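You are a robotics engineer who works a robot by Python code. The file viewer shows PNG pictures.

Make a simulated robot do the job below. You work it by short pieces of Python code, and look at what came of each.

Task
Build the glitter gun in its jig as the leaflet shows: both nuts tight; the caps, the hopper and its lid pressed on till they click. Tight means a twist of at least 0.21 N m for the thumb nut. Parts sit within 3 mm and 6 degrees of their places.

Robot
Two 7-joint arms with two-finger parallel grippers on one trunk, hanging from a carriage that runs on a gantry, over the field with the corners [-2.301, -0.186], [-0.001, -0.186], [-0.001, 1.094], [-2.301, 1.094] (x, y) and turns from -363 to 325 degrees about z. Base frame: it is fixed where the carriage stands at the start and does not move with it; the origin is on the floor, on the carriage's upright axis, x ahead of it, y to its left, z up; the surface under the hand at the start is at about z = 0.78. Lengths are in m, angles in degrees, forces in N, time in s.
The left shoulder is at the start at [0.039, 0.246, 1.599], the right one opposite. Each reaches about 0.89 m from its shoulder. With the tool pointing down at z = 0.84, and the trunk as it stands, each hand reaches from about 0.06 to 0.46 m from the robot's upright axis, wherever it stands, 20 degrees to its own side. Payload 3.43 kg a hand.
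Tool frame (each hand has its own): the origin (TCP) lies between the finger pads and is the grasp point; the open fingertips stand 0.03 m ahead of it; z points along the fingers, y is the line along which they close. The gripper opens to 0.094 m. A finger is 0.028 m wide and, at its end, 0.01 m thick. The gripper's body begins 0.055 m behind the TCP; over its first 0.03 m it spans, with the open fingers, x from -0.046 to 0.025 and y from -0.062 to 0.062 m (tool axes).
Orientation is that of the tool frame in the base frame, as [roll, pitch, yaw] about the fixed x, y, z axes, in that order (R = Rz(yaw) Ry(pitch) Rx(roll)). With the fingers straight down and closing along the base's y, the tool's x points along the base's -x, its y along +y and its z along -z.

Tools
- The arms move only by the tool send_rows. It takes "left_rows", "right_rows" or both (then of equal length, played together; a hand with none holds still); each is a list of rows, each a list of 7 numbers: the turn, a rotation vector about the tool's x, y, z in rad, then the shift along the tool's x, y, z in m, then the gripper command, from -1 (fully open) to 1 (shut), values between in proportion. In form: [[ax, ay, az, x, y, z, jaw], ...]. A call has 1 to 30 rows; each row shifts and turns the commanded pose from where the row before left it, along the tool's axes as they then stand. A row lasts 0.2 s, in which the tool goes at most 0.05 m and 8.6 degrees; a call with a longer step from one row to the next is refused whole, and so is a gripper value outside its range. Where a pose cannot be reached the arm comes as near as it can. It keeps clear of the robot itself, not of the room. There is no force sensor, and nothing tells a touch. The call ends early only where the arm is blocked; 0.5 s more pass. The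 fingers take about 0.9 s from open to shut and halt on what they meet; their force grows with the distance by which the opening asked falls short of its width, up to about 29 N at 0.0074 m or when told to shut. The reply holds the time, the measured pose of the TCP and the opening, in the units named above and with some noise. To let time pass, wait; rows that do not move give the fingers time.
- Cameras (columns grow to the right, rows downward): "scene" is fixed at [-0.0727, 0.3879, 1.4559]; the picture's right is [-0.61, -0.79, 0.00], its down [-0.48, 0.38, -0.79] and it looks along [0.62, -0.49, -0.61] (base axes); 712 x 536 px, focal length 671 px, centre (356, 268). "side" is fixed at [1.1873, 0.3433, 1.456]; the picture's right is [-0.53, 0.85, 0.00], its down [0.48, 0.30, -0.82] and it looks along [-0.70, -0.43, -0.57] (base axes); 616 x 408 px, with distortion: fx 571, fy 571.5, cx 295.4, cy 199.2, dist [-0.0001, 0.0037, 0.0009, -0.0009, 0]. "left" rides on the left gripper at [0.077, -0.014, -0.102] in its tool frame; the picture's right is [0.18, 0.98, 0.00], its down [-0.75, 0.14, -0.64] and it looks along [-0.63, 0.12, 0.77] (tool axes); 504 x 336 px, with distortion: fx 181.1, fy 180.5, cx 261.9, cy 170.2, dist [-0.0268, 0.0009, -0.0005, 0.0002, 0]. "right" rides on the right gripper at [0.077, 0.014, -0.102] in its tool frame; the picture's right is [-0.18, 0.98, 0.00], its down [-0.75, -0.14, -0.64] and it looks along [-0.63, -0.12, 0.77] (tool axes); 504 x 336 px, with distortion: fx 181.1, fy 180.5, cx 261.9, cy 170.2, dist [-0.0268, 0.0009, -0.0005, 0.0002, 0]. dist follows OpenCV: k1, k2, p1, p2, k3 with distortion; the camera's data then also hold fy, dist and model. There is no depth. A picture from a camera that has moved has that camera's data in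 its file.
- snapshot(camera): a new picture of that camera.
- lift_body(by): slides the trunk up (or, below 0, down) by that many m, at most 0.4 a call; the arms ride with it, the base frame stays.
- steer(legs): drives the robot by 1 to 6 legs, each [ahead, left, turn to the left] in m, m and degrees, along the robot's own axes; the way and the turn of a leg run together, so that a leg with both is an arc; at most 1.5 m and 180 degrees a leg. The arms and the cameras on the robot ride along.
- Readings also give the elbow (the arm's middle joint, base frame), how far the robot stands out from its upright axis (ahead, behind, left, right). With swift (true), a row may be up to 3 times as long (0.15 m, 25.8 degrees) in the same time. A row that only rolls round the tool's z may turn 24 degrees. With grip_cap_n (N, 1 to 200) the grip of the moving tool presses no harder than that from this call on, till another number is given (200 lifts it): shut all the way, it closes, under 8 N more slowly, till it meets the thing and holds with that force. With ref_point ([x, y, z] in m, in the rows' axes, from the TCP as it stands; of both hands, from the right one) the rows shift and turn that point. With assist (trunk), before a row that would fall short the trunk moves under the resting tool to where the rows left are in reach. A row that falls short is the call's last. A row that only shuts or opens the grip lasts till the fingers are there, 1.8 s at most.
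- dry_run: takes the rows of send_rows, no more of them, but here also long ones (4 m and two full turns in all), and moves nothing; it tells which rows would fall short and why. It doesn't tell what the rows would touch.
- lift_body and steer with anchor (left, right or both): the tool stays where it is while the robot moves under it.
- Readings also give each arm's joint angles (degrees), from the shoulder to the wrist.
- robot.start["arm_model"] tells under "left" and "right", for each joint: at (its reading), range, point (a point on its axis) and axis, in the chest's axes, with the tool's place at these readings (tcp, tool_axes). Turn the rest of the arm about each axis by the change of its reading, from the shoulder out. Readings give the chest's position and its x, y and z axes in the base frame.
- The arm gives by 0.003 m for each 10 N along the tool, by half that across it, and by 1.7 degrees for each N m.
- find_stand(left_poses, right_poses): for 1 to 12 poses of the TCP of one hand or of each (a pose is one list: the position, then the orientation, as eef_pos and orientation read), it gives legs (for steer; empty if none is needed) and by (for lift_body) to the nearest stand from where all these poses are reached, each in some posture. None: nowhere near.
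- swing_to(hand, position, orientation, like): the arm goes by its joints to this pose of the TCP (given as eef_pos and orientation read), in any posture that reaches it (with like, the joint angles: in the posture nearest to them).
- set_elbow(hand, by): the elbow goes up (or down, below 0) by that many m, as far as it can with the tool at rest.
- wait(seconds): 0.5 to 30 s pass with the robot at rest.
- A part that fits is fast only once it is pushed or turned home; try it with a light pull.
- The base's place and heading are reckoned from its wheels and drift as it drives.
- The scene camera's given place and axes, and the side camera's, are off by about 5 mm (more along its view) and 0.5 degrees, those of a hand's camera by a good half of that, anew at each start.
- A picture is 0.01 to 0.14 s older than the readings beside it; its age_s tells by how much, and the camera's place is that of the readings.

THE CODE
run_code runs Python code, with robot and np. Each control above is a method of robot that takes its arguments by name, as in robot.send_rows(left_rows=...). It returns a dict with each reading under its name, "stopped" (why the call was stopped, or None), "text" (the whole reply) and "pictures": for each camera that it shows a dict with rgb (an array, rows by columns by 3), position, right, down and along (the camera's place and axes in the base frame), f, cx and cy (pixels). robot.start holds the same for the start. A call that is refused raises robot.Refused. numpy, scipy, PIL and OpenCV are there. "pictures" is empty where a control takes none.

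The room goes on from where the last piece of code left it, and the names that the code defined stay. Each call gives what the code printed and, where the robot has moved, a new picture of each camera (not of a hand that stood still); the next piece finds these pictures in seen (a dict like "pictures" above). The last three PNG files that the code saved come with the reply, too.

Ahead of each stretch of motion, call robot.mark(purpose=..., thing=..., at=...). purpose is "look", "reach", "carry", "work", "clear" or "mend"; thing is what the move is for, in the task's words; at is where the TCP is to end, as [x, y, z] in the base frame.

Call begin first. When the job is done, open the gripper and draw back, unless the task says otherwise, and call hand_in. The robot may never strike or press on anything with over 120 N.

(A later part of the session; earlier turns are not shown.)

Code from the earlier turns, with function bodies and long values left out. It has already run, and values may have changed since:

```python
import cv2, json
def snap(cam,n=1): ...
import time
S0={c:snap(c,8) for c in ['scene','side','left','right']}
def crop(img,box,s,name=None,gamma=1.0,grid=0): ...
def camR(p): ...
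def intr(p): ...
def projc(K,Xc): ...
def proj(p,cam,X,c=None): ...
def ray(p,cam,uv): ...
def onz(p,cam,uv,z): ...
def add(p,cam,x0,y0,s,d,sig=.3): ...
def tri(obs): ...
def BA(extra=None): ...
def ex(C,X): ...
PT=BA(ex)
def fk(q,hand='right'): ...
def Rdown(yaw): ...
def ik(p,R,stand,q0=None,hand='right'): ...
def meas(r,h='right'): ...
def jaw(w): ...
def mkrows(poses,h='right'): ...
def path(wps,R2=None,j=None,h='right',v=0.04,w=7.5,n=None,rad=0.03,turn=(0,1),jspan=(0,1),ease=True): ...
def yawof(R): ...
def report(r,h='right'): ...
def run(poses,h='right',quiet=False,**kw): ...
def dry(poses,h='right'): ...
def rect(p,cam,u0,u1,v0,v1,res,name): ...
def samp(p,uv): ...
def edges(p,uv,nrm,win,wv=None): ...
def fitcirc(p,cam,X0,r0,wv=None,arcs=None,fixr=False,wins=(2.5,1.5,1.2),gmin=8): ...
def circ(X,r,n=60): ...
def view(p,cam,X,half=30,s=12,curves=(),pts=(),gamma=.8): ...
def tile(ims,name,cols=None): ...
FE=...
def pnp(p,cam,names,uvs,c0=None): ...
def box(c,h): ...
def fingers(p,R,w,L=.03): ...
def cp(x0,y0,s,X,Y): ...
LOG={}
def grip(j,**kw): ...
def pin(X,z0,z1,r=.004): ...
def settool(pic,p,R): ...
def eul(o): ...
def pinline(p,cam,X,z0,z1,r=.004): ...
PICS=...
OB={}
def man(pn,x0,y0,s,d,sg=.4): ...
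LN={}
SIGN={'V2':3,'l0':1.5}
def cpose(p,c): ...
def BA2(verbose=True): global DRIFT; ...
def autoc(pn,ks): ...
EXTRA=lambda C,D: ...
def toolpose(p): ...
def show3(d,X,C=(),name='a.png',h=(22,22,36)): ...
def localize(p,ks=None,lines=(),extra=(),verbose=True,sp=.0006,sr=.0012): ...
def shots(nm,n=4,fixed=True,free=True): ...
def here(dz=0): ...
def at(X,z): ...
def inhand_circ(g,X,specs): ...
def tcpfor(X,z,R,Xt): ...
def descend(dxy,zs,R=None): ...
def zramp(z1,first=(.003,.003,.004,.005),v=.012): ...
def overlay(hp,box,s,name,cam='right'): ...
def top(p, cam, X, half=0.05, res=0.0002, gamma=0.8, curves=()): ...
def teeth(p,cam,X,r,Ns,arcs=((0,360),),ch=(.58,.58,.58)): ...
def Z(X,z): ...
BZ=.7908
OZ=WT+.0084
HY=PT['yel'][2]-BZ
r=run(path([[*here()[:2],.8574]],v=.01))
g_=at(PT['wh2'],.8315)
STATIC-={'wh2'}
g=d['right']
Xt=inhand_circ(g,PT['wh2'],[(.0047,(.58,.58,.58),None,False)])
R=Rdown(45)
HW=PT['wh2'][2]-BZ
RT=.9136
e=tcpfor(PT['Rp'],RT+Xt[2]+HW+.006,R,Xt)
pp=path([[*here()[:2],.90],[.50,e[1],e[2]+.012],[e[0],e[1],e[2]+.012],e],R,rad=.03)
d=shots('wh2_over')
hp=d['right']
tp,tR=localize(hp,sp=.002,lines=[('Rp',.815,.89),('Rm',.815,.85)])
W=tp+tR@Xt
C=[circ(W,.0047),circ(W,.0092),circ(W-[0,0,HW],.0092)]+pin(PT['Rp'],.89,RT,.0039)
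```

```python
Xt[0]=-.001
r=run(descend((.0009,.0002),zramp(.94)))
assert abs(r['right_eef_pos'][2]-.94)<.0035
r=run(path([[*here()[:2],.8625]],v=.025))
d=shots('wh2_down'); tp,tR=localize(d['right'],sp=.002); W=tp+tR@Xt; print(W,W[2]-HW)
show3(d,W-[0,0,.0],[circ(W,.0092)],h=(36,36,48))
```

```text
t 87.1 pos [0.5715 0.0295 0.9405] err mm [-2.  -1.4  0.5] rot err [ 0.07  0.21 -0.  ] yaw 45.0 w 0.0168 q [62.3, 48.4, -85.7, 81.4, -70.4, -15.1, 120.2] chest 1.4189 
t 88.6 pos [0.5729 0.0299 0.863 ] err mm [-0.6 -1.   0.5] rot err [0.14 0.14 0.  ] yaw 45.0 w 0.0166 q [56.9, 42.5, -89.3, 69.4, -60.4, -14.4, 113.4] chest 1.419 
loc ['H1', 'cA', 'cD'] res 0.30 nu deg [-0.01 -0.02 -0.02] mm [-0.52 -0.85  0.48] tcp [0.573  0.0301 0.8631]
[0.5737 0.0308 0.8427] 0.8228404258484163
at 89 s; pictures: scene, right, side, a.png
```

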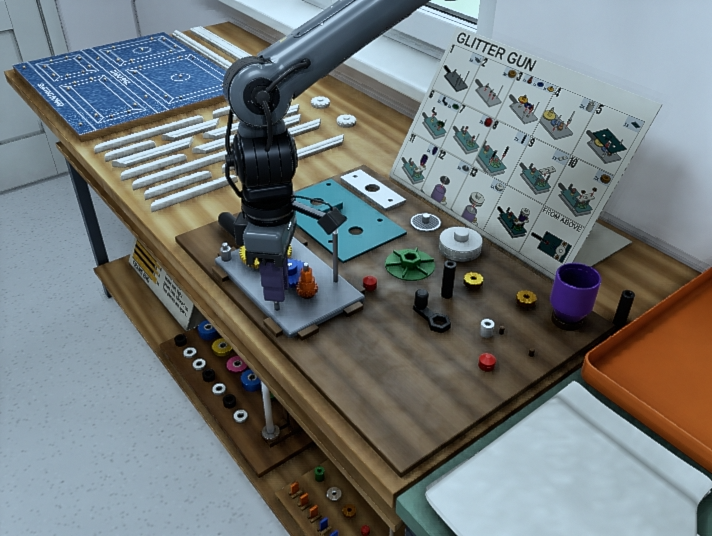

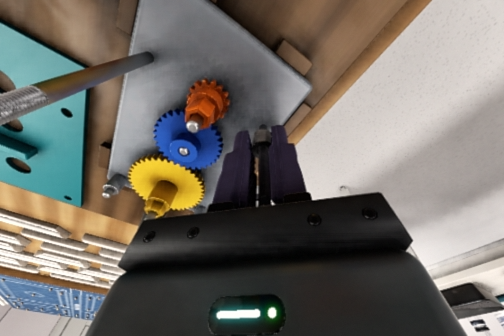

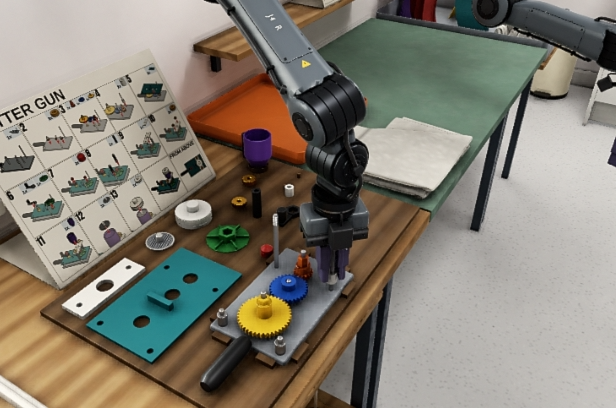

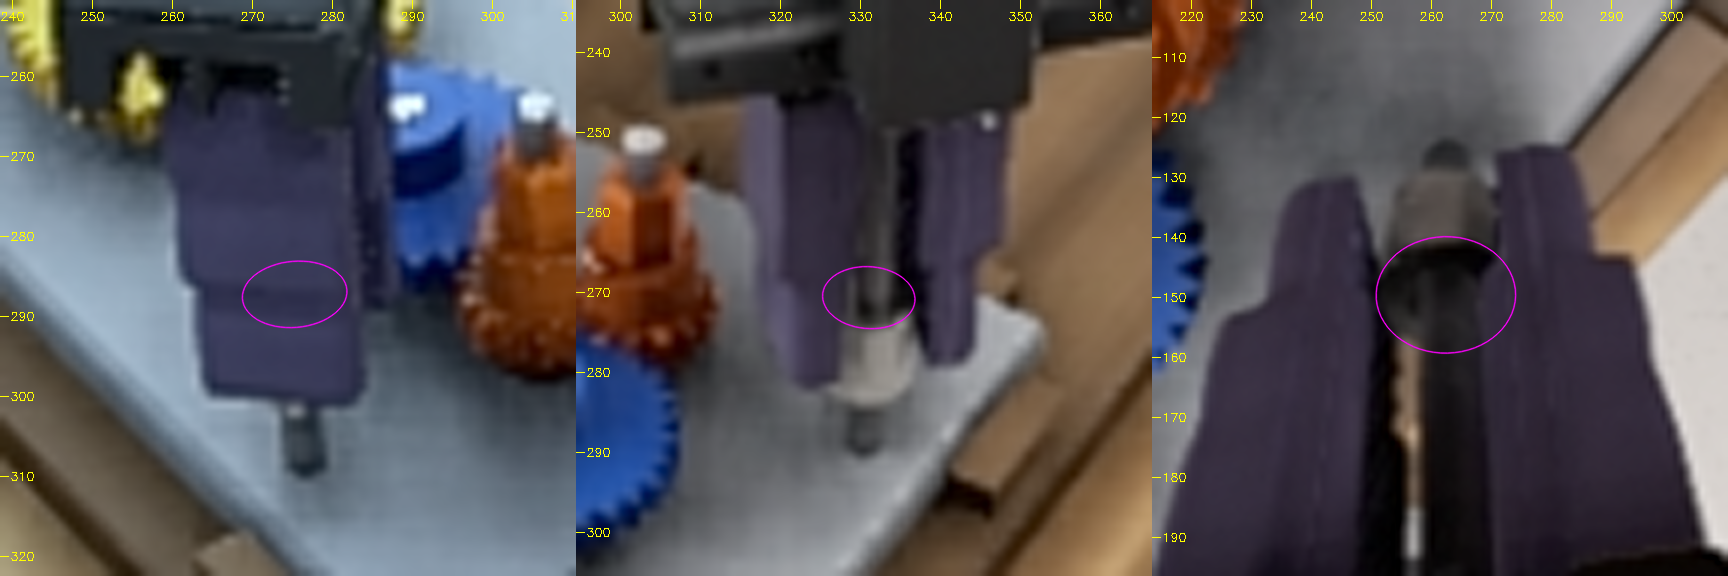

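```python
robot.mark(purpose='clear',thing='first white spacer',at=[*here(.1)])
grip(jaw(.03))
g_=at(PT['wh1'],.8318)
robot.mark(purpose='reach',thing='second white spacer',at=list(g_))
pp=path([[*here()[:2],.97],[.49,-.04,.965],[g_[0],g_[1],.91],g_],Rdown(45),j=jaw(.031),rad=.022); dry(pp); run(pp)
d=shots('wh1_pre'); hp=d['right']
FE['wh1']=(.0047,(.58,.58,.58))
tp,tR=localize(hp,sp=.002); print('in tool',tR.T@(PT['wh1']-tp))
show3(d,PT['wh1'],[circ(PT['wh1'],.0092)])
def basecheck(d):
    for cam in['scene','side']:
        s_=''
        for k,z0,z1 in [('Rm',.865,.885),('Rp',.865,.885)]:
            a=pinline(S0[cam],cam,PT[k],.89,.91,.0039);b=pinline(d[cam],cam,PT[k],.89,.91,.0039); s_+=' %s %.2f'%(k,b['off']-a['off'])
        X=Z(PT['P2'],.8034)+[0,0,0]
        for k in['Qp','Qm']:
            u=proj(S0[cam],cam,PT[k]-[0,0,.01])[0].astype(int); sl=np.s_[u[1]-9:u[1]+9,u[0]-7:u[0]+7]
            A=S0[cam]['rgbf'][sl].mean(2);B=d[cam]['rgbf'][sl].mean(2)
            try:
                _,w=cv2.findTransformECC(A,B,np.eye(2,3,dtype=np.float32),cv2.MOTION_TRANSLATION,(3,100,1e-6),None,1); s_+=' %s %s'%(k,w[:,2].round(2))
            except Exception as ex_: s_+=' %s ?'%k
        print(cam,s_)
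basecheck(d)
tile([view(d[c],c,Z(PT['Rp'],.82),30,12,[circ(Z(PT['Rp'],.8234),.0092)]) for c in['scene','side']],'b.png')
```

```text
t 89.3 pos [0.5729 0.0298 0.8629] err mm [-0.6 -1.1  0.4] rot err [0.14 0.14 0.  ] yaw 45.0 w 0.0307 q [56.9, 42.5, -89.3, 69.4, -60.4, -14.4, 113.4] chest 1.419 
every row is in reach
t 93.0 pos [ 0.3608 -0.1833  0.8314] err mm [-0.7 -0.6 -0.4] rot err [ 0.07  0.21 -0.  ] yaw 45.0 w 0.0307 q [35.3, 68.9, -101.4, 113.7, -32.0, -37.9, 116.0] chest 1.4185 
loc ['b3', 'b2', 'wh1', 'b1'] res 0.58 nu deg [ 0.    0.   -0.02] mm [-0.6  -0.53 -0.19] tcp [ 0.3609 -0.1831  0.8315]
in tool [-0.0012 -0.0001  0.0209]
scene  Rm -0.07 Rp -2.07 Qp [ 0.13 -0.02] Qm [ 0.04 -0.1 ]
side  Rm 0.27 Rp 0.04 Qp [1.11 0.57] Qm [-0.15  0.08]
at 93 s; pictures: scene, right, side, a.png, b.png
```

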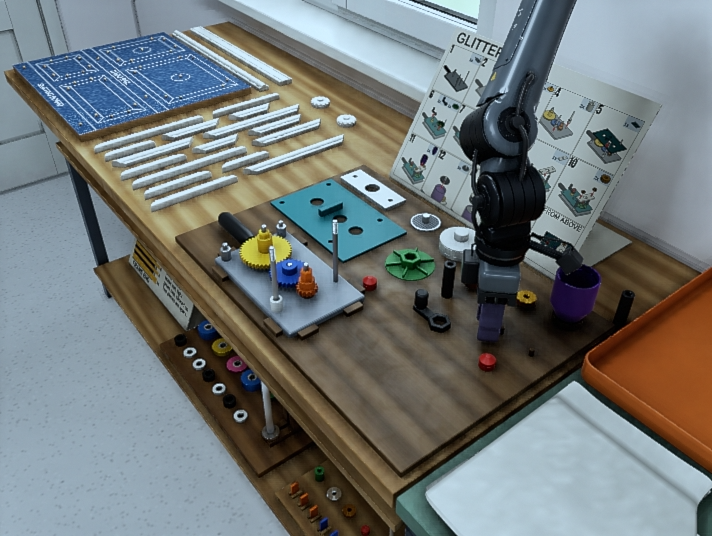

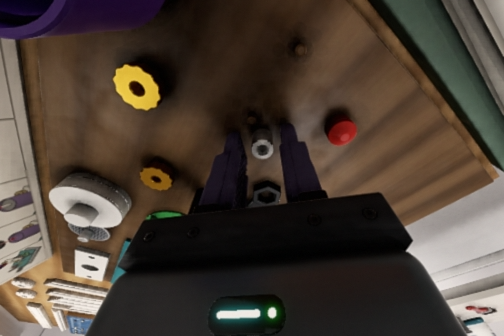

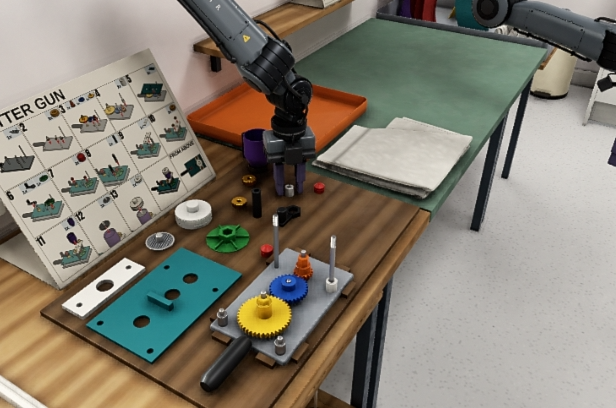

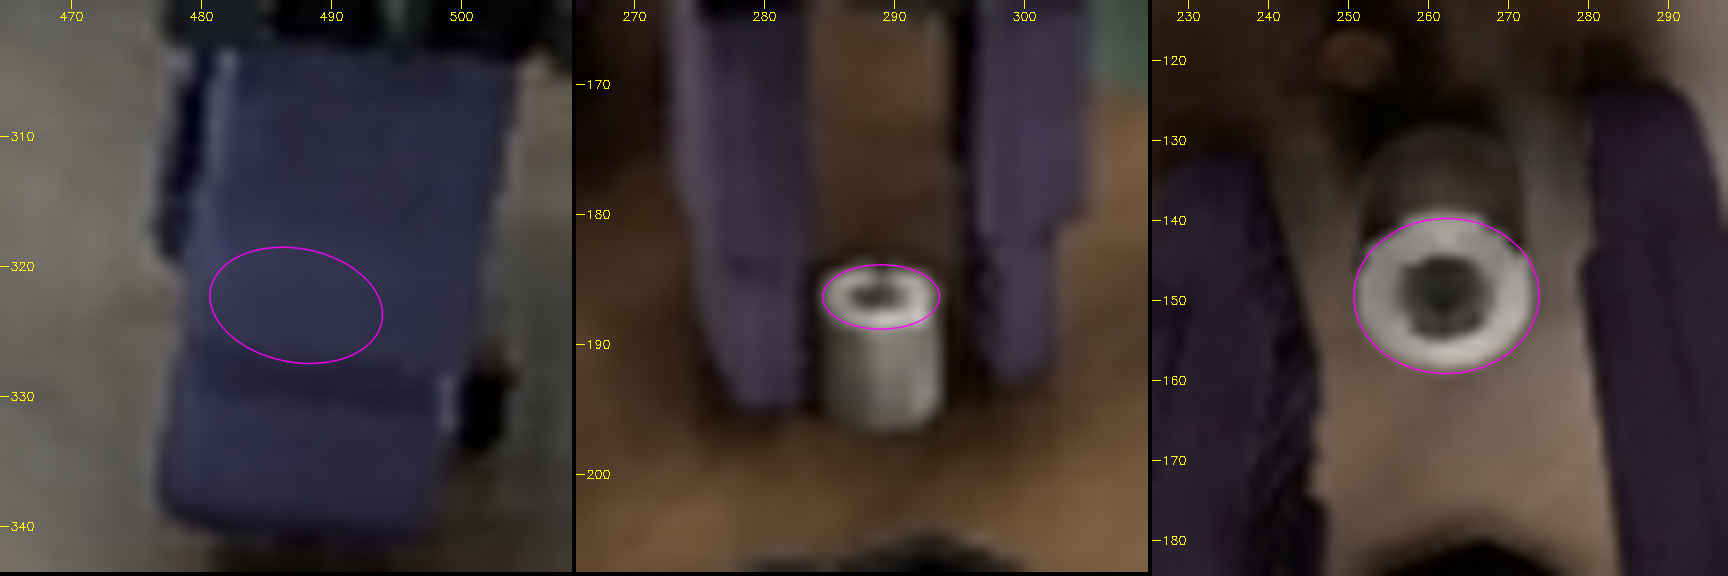

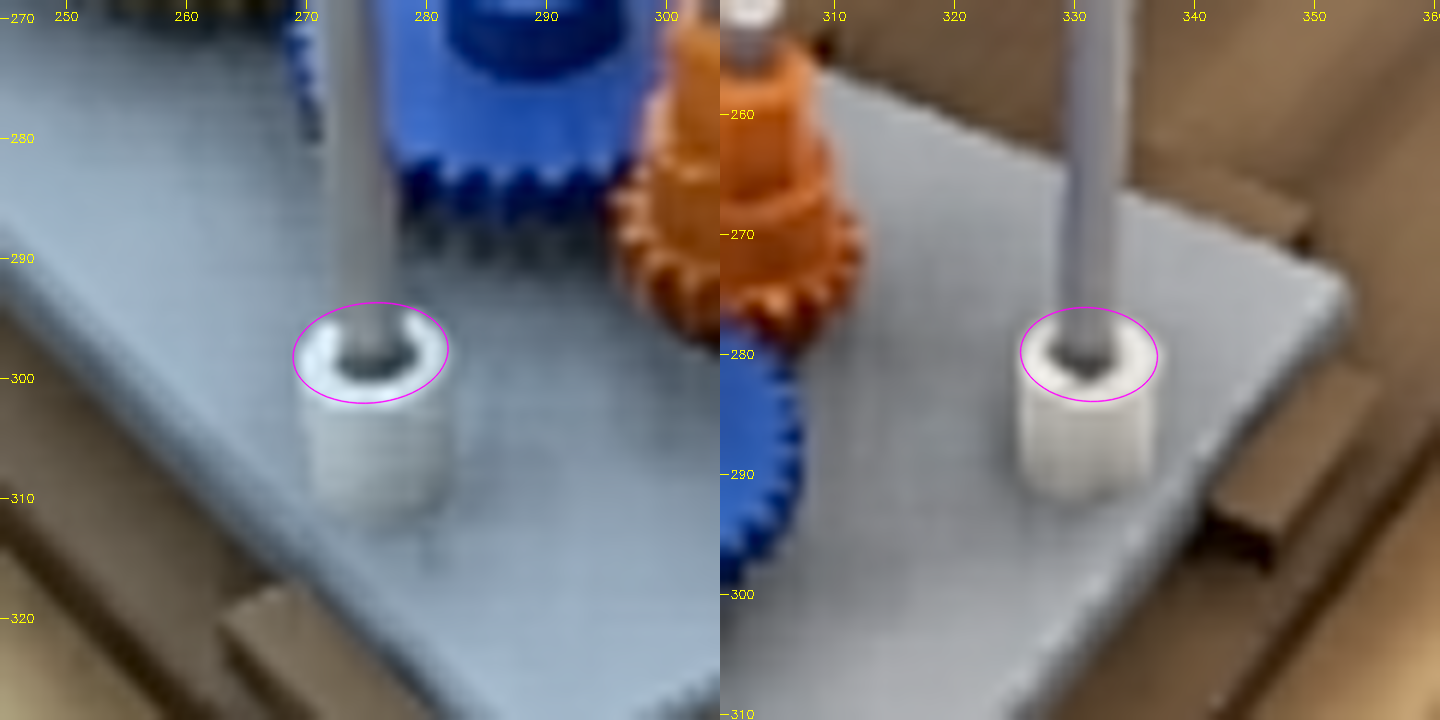

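```python
Xpre=tR.T@(PT['wh1']-tp)
STATIC-={'wh1'}
grip(1.,grip_cap_n=20)
d=shots('wh1_grip',fixed=False); g=d['right']; settool(g,*toolpose(hp)); g['nu']=np.zeros(6)
inhand_circ(g,PT['wh1'],[(.0047,(.58,.58,.58),None,False)])
Xt=np.array([Xpre[0],0,Xpre[2]])
R=Rdown(45); e=tcpfor(PT['Rm'],RT+Xt[2]+HW+.006,R,Xt)
robot.mark(purpose='carry',thing='second white spacer',at=[e[0],e[1],.862])
pp=path([[*here()[:2],.925],[.50,-.11,e[2]+.012],[e[0],e[1],e[2]+.012],e],R,rad=.03); dry(pp); run(pp)
d=shots('wh1_over'); hp=d['right']
tp,tR=localize(hp,sp=.002,lines=[('Rm',.815,.88)]); W=tp+tR@Xt; print('part',W,'pin',PT['Rm'],(PT['Rm']-W)*1e3)
overlay(hp,(40,0,420,220),4,'b.png')
C=[circ(W,.0047),circ(W,.009),circ(W-[0,0,HW],.009)]+pin(PT['Rm'],.89,RT,.0039)
show3(d,W-[0,0,.02],C,h=(18,18,29))
```

```text
t 94.9 pos [ 0.361  -0.1834  0.8313] err mm [-0.5 -0.7 -0.5] rot err [ 0.07  0.21 -0.  ] yaw 45.0 w 0.0172 q [35.3, 68.9, -101.4, 113.7, -32.0, -37.8, 116.0] chest 1.4184 
  in hand [-1.29 -0.23 20.9 ] r 4.87 inl 0.56
every row is in reach
t 97.5 pos [ 0.571  -0.073   0.9606] err mm [-1.8  1.9  0.3] rot err [0.07 0.07 0.  ] yaw 45.0 w 0.0172 q [59.5, 65.8, -85.0, 97.0, -68.3, -14.6, 118.3] chest 1.4187 
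loc ['H1', 'H3', 'H2', 'b3', 'cA', 'cC', 'cB', 'b2', 'cD', 'b1'] res 0.50 nu deg [-0.    0.02 -0.03] mm [-1.13  1.64  0.4 ] tcp [ 0.5714 -0.0725  0.9608]
part [ 0.5722 -0.0717  0.9399] pin [ 0.5739 -0.0737  0.913 ] [  1.6965  -2.0497 -26.9088]
at 98 s; pictures: scene, right, side, b.png, a.png
```

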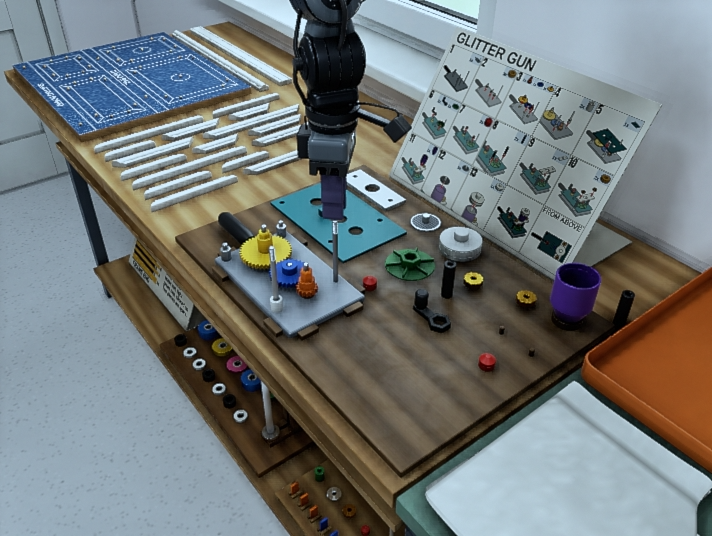

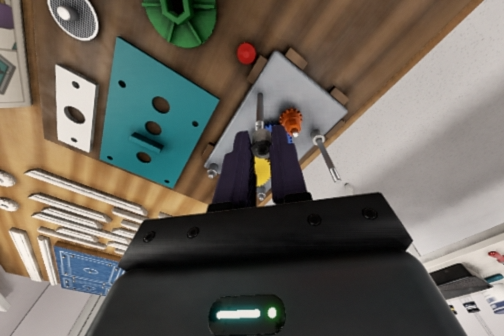

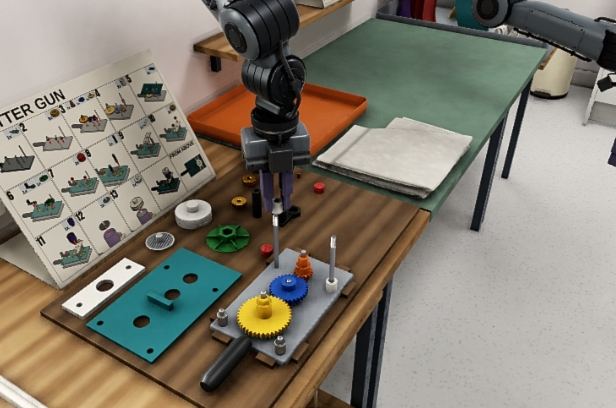

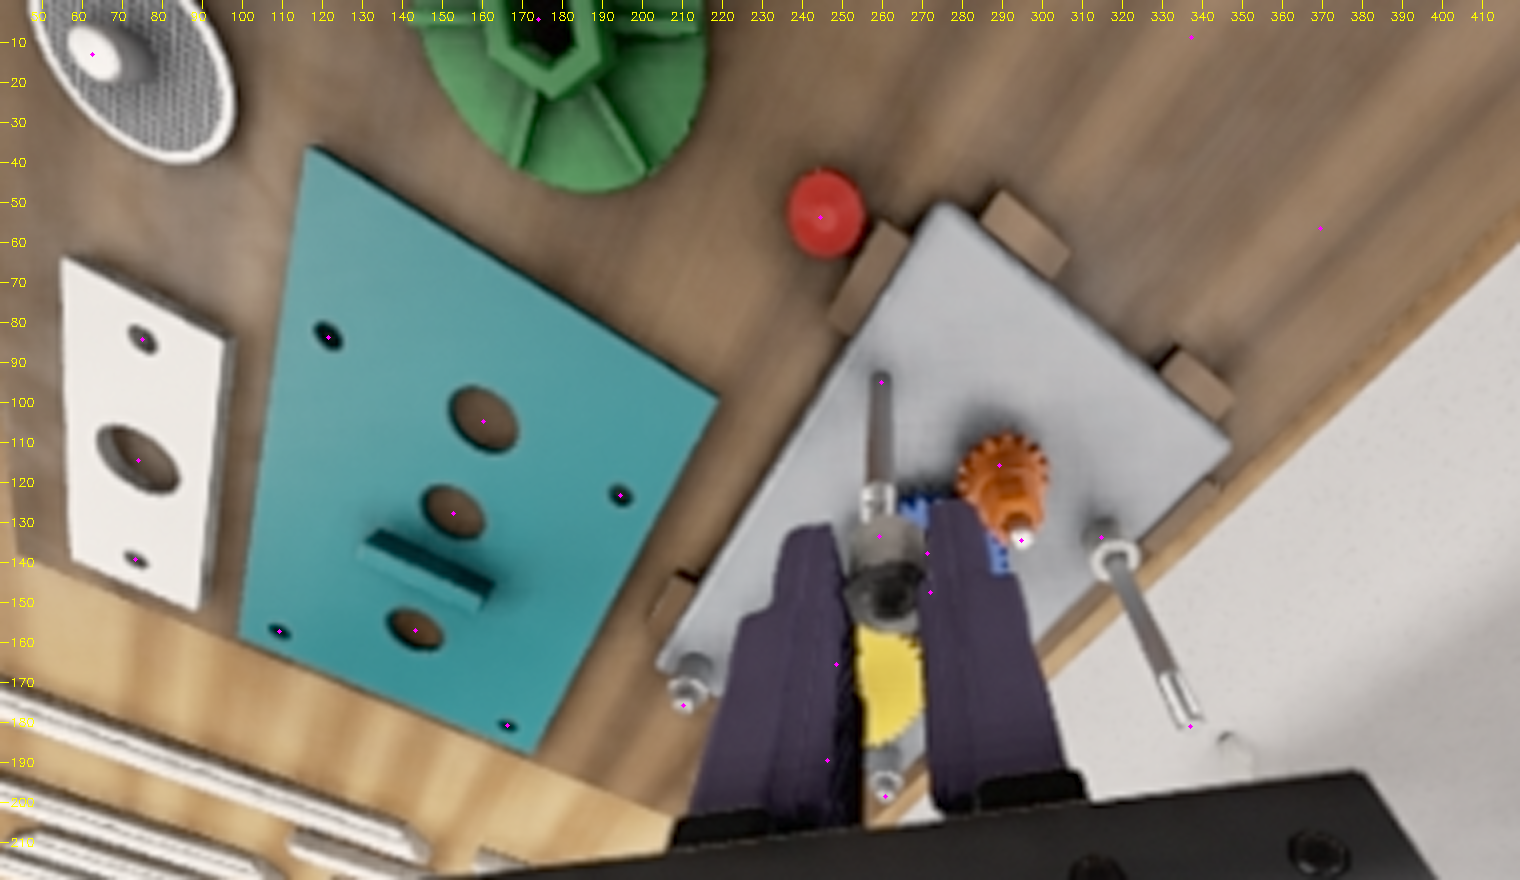

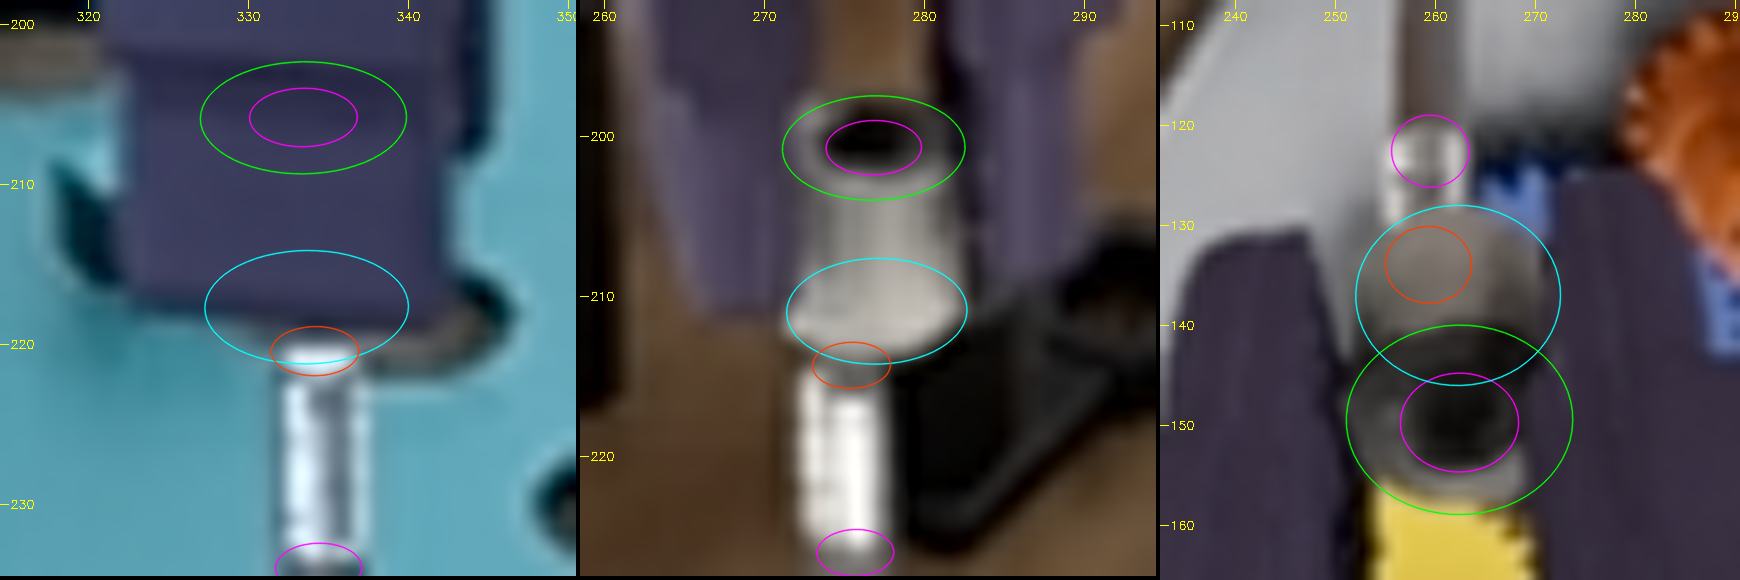

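```python
z=here()[2]
r=run(descend((.0015,-.0018),[z-.002,z-.0035]))
d=shots('wh1_over2'); hp=d['right']
tp,tR=localize(hp,sp=.002,lines=[('Rm',.815,.88)]); W=tp+tR@Xt; print('part',W,'pin',PT['Rm'],(PT['Rm']-W)*1e3)
C=[circ(W,.0047),circ(W,.009),circ(W-[0,0,HW],.009)]+pin(PT['Rm'],.89,RT,.0039)
show3(d,W-[0,0,.02],C,h=(18,18,29))
```

```text
t 98.2 pos [ 0.5746 -0.0755  0.9565] err mm [ 0.3  1.2 -0.3] rot err [ 0.    0.14 -0.1 ] yaw 44.9 w 0.0172 q [59.1, 66.0, -85.1, 96.5, -67.6, -14.5, 117.6] chest 1.4187 
loc ['H1', 'H3', 'H2', 'b3', 'cA', 'cC', 'cB', 'b2', 'cD', 'b1'] res 0.47 nu deg [ 0.01  0.01 -0.03] mm [-0.67  0.75  0.82] tcp [ 0.5739 -0.0754  0.9576]
part [ 0.5747 -0.0746  0.9367] pin [ 0.5739 -0.0737  0.913 ] [ -0.774    0.8344 -23.6732]
at 98 s; pictures: scene, right, side, a.png
```

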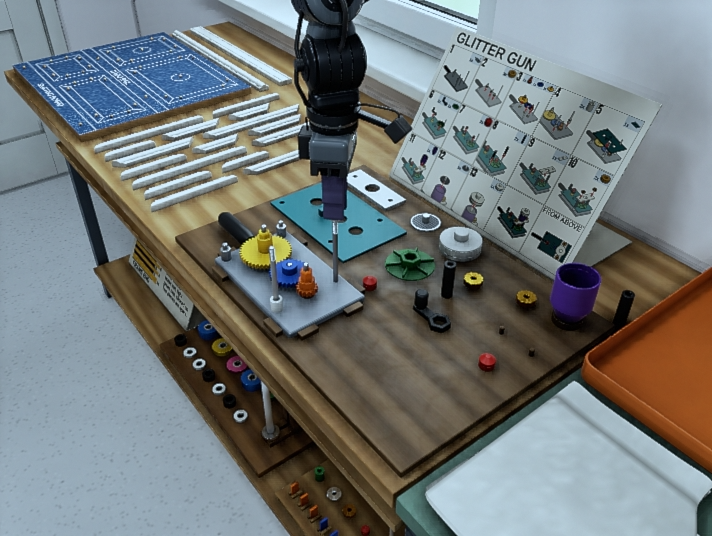

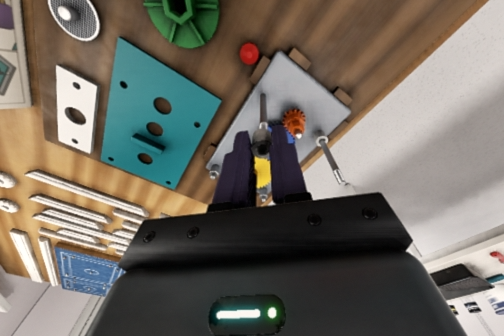

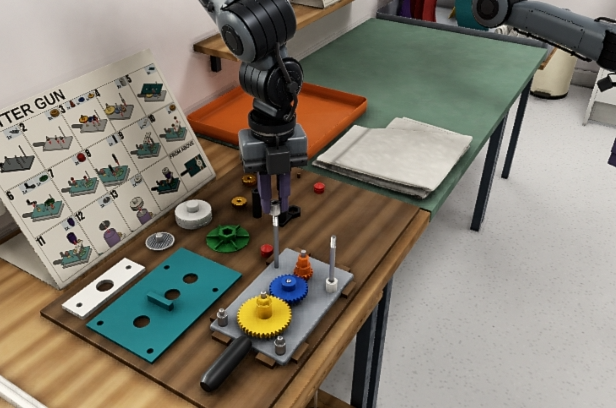

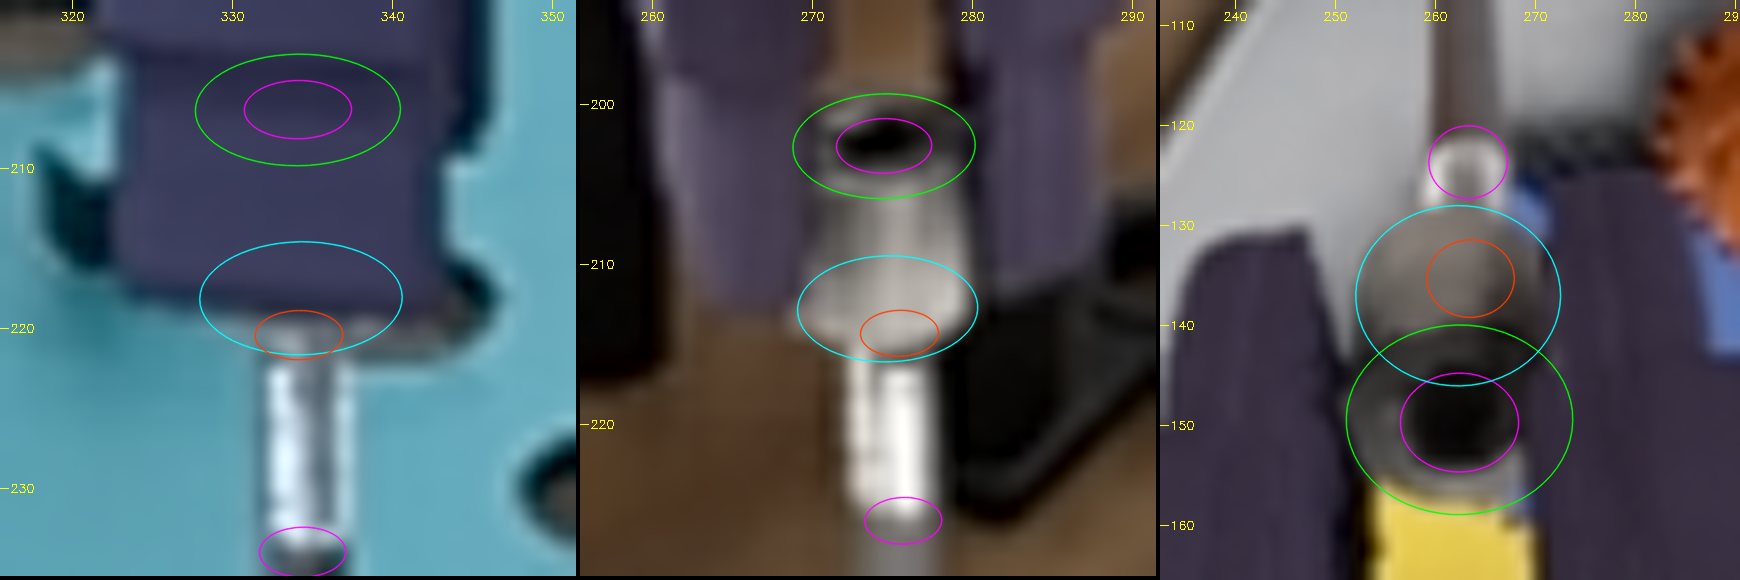

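```python
z=here()[2]
r=run(descend((-.0009,.0011),[z-.001,z-.0025,z-.005,z-.009,z-.015]))
assert abs(r['right_eef_pos'][2]-here()[2])<.003
d=shots('wh1_in',fixed=False); tp,tR=localize(d['right'],sp=.002); W=tp+tR@Xt; print((PT['Rm']-W)*1e3)
assert abs(tp[2]-here()[2])<.002
r=run(path([[*(here()[:2]+.5*(PT['Rm']-W)[:2]),.8625]],v=.025))
d=shots('wh1_down'); tp,tR=localize(d['right'],sp=.002); W=tp+tR@Xt; print(W,W[2]-HW)
show3(d,W-[0,0,.0],[circ(W,.0092)],h=(36,36,48))
```

```text
t 99.5 pos [ 0.5732 -0.0751  0.9432] err mm [-0.2  0.5  1.4] rot err [ 0.    0.14 -0.1 ] yaw 44.9 w 0.0172 q [57.7, 64.9, -85.6, 94.7, -65.7, -15.0, 116.6] chest 1.4187 
loc ['H1', 'H3', 'H2', 'b3', 'cA', 'cC', 'cB', 'b2', 'cD', 'b1'] res 0.26 nu deg [ 0.    0.   -0.02] mm [ 0.06  0.45 -0.14] tcp [ 0.5736 -0.0748  0.942 ]
[-0.4771  0.2106 -8.1471]
t 100.9 pos [ 0.5728 -0.0755  0.8615] err mm [-0.4 -0.1 -1. ] rot err [ 0.07  0.07 -0.1 ] yaw 44.9 w 0.0172 q [51.8, 58.2, -89.3, 83.0, -55.2, -15.0, 110.5] chest 1.4198 
loc ['H1', 'H3', 'H2', 'cC', 'cB', 'cD', 'b1'] res 0.44 nu deg [-0.   -0.01 -0.02] mm [-0.03 -0.08  0.49] tcp [ 0.5733 -0.0753  0.8627]
[ 0.5741 -0.0745  0.8418] 0.8219910787691259
at 101 s; pictures: scene, right, side, a.png
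```

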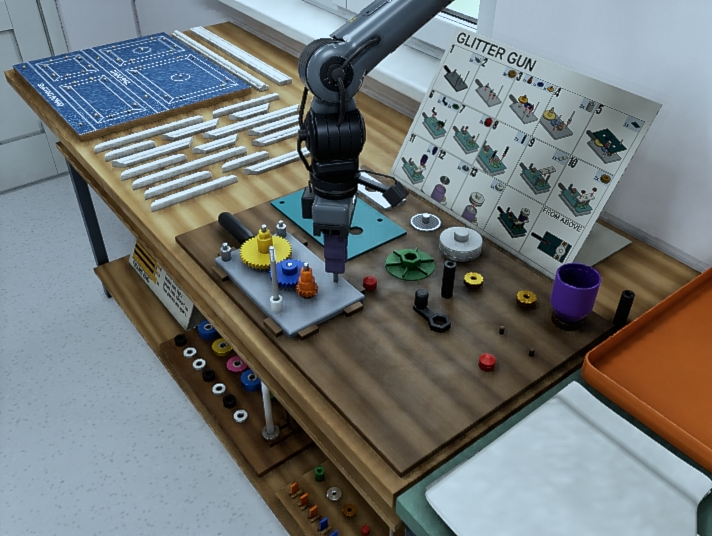

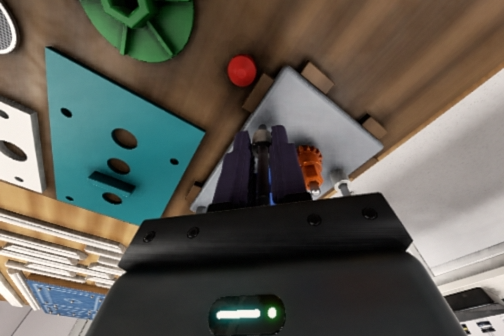

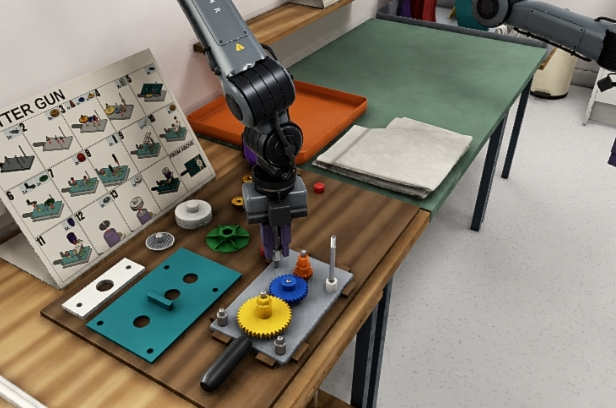

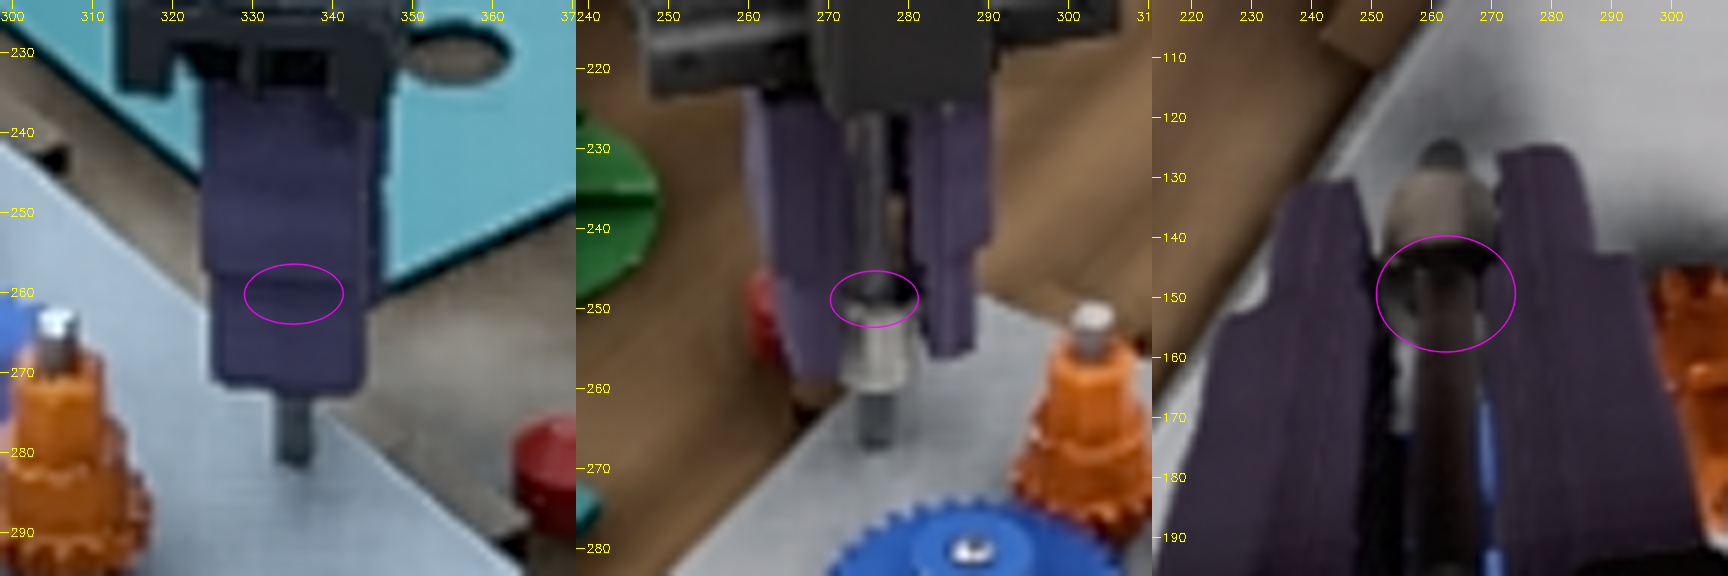

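```python
for k in ['org_over','yel_over','wh2_over','wh1_over','yel_pre','wh1_down']:
    p=LOG[k]['right']; PICS[k]=(p,'right'); SIGN[k]=3.5
    for nm,uv,sg in p['ob']: OB[k,nm]=(uv,sg)
    for nm,l in p['ln']: LN[k,nm]=l
man('yel_over',40,0,4,dict(P2=(1047,205),Qm=(655,491)),.3)
man('wh2_over',40,0,4,dict(Rm=(396,244),P3=(718,337),P2=(672,437),P1=(567,639),Qm=(429,588),Qp=(685,704)),.3)
man('wh1_over',40,0,4,dict(P3=(1021,540),Qm=(683,704),sieve=(94,53),red1=(823,217)),.3)
man('yel_pre',60,0,4,dict(crh=(548,76),crk=(383,367)),.5)
t0=time.time();BA2();print(time.time()-t0)
for k in ['P1','P2','P3','Rm','Rp','Qm','Qp','P1b','cA','cB','cC','cD','H1','H2','H3','b1','b2','b3']: print(k,PT[k])
tile([top(LOG[k]['right'],'right',np.array([.7385,-.186,z]),.035,.00014) for z in(.797,.811) for k in['yel_over','wa2_over','wh1_over']],'a.png',3)
```

```text
rms 0.5633150760545957 [(('r0', 'red1'), array([1. , 3.6])), (('l0', 'red1'), array([-4.1, -0. ]))] lines [-0.7 -0.4 -0.3  0.1  0.7  0.2 -0.1  0.4  0.1  0.3  0.5  0.1  0.1 -0.1 -0.1 -0.4 -0.7  0.9]
hand-eye deg [-0.0199  0.1465  0.0023] mm [-0.3272 -1.5873  0.867 ] sd [0.0583 0.072  0.0782] [0.5511 0.5618 0.6475] drift [ 0.0009  0.0007 -0.0005]
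  r0 [ 0.02  0.06 -0.02] [0.71 0.51 0.02]
  l0 [-0.02  0.01 -0.06] [ 0.96  0.46 -0.05]
  V1 [0.03 0.04 0.02] [ 0.14 -0.13 -0.04]
  V2 [-0.08 -0.03  0.02] [ 0.28 -0.    0.38]
  V3 [-0.02 -0.02 -0.03] [-0.71  0.41  0.96]
  wa2_pre [0.01 0.01 0.01] [ 0.45 -0.19 -0.18]
  wa2_over [-0.03 -0.05  0.05] [-0.36 -0.56  0.03]
  wa3_pre [-0.01  0.01 -0.06] [-0.33 -1.2  -0.98]
  wa2_in [ 0.02 -0.15  0.02] [ 0.67  0.52 -0.69]
  wa2_down [ 0.01 -0.03  0.01] [-0.29  0.13  0.07]
  wa1_pre [-0.   -0.01  0.  ] [ 0.31 -0.13 -0.2 ]
  wa3_over [-0.03 -0.14 -0.01] [ 0.38  0.2  -0.72]
  wa1_over [0.01 0.09 0.01] [ 0.49 -0.42 -0.  ]
  org_over [ 0.05 -0.06  0.02] [0.09 0.68 0.26]
  yel_over [0.   0.04 0.  ] [-0.09 -0.13 -0.01]
  wh2_over [ 0.   -0.03  0.  ] [-0.23  0.23 -0.03]
  wh1_over [-0.03  0.1  -0.03] [-0.58  1.49  0.37]
  yel_pre [-0.07 -0.01 -0.14] [-0.34  0.48 -0.26]
  wh1_down [-0.02 -0.03 -0.03] [ 0.14 -0.23  0.35]
P1 sd [0.5878 0.5698 0.655 ]
15.341575860977173
P1 [ 0.689  -0.021   0.8635]
P2 [ 0.6193 -0.021   0.8322]
P3 [ 0.5744 -0.021   0.8602]
Rm [ 0.5743 -0.0738  0.913 ]
Rp [0.5742 0.0322 0.913 ]
Qm [ 0.725  -0.0733  0.8308]
Qp [0.7248 0.0305 0.8308]
P1b [ 0.689  -0.0209  0.8033]
cA [ 0.8204 -0.1342  0.7966]
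cB [ 0.8205 -0.2381  0.7966]
cC [ 0.6696 -0.239   0.7966]
cD [ 0.6694 -0.1329  0.7966]
H1 [ 0.7845 -0.1861  0.7965]
H2 [ 0.7145 -0.186   0.7965]
H3 [ 0.6695 -0.1859  0.7965]
b1 [ 0.8117 -0.294   0.7984]
b2 [ 0.7586 -0.2936  0.7984]
b3 [ 0.7056 -0.2931  0.7984]
at 101 s; pictures: a.png
```

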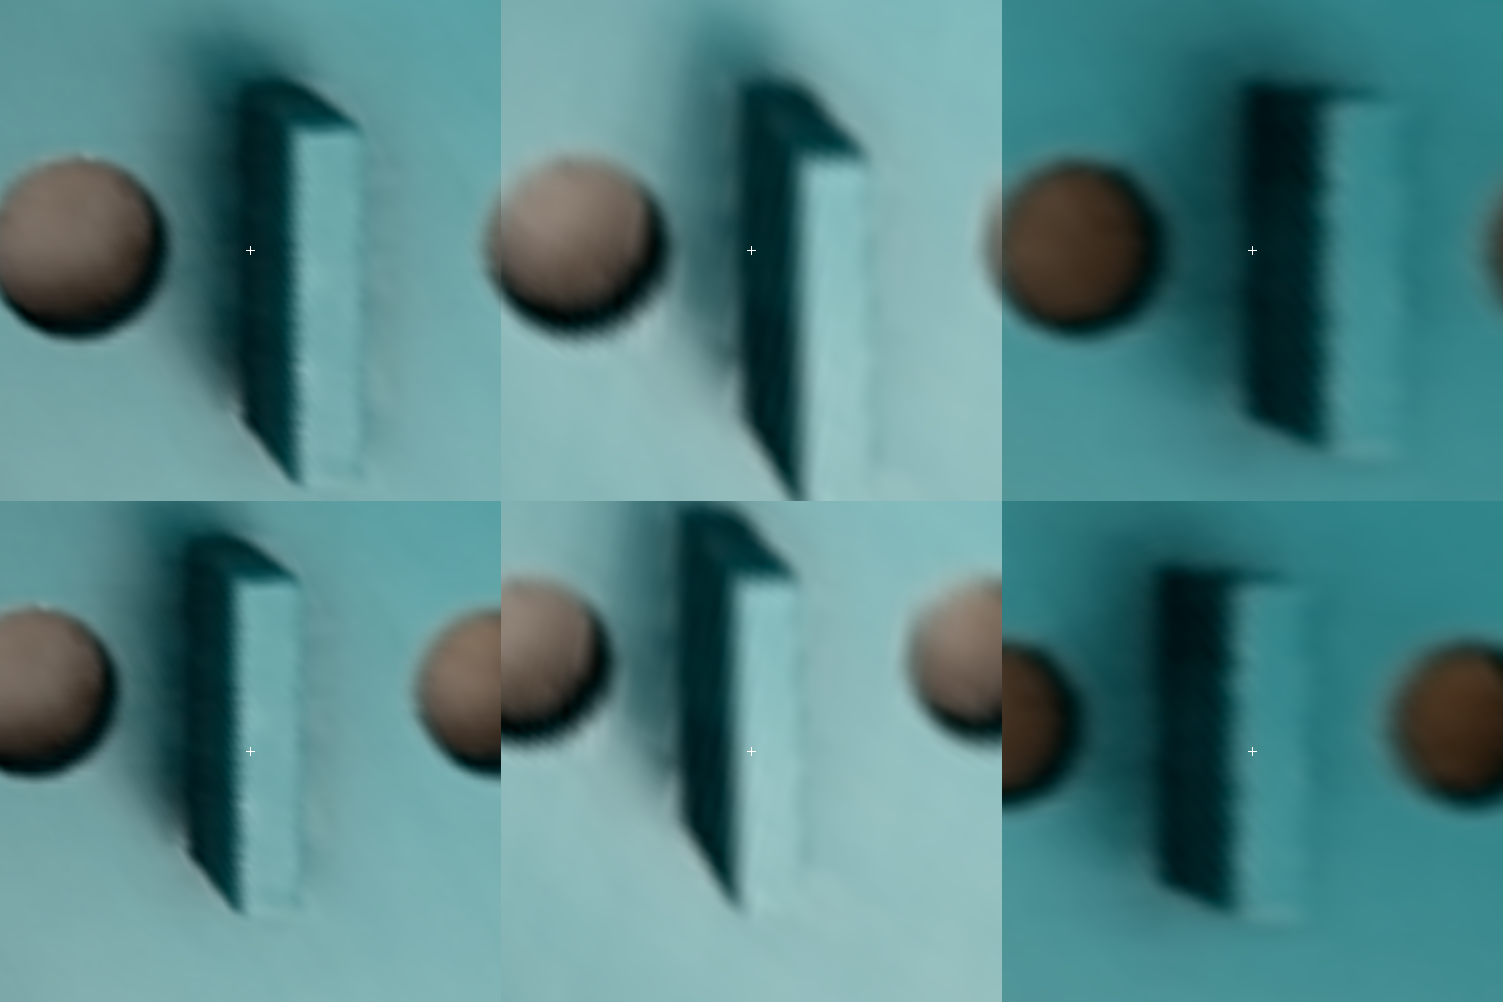

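```python
OFF=np.zeros(3)
robot.mark(purpose='clear',thing='second white spacer',at=[*here(.1)])
grip(jaw(.03))
RIB=np.array([.7411,-.186,.8105]); g_=at(RIB,.8285)
robot.mark(purpose='reach',thing='cover plate',at=list(g_))
pp=path([[*here()[:2],.968],[.64,-.12,.96],[g_[0],g_[1],.885],g_],Rdown(89.9),j=jaw(.024),rad=.022,turn=(.3,.85)); dry(pp); run(pp)
d=shots('cov_pre'); hp=d['right']
tp,tR=localize(hp,sp=.002); print('in tool',tR.T@(RIB-tp))
overlay(hp,(90,0,420,220),4,'b.png')
tile([view(d[c],c,Z(PT['P3'],.82),48,8,[circ(Z(PT['Rp'],.8233),.0092),circ(Z(PT['Rm'],.8233),.0092)]) for c in['scene','side']],'a.png')
```

```text
t 101.7 pos [ 0.5727 -0.0756  0.8613] err mm [-0.5 -0.2 -1.2] rot err [ 0.    0.14 -0.1 ] yaw 44.9 w 0.0301 q [51.8, 58.2, -89.3, 83.0, -55.2, -15.0, 110.4] chest 1.4198 
every row is in reach
t 105.2 pos [ 0.7423 -0.1845  0.8287] err mm [1.2 1.5 0.2] rot err [-0.1  0.2 -0.1] yaw 89.8 w 0.0241 q [54.2, 42.0, -101.5, 21.7, -50.0, 20.4, 35.6] chest 1.4186 
loc ['H3', 'cA', 'cC', 'cB', 'cD'] res 0.81 nu deg [ 0.03  0.04 -0.  ] mm [ 0.07  0.77 -0.59] tcp [ 0.7415 -0.1849  0.828 ]
in tool [0.0011 0.0003 0.0175]
at 105 s; pictures: scene, right, side, b.png, a.png
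```

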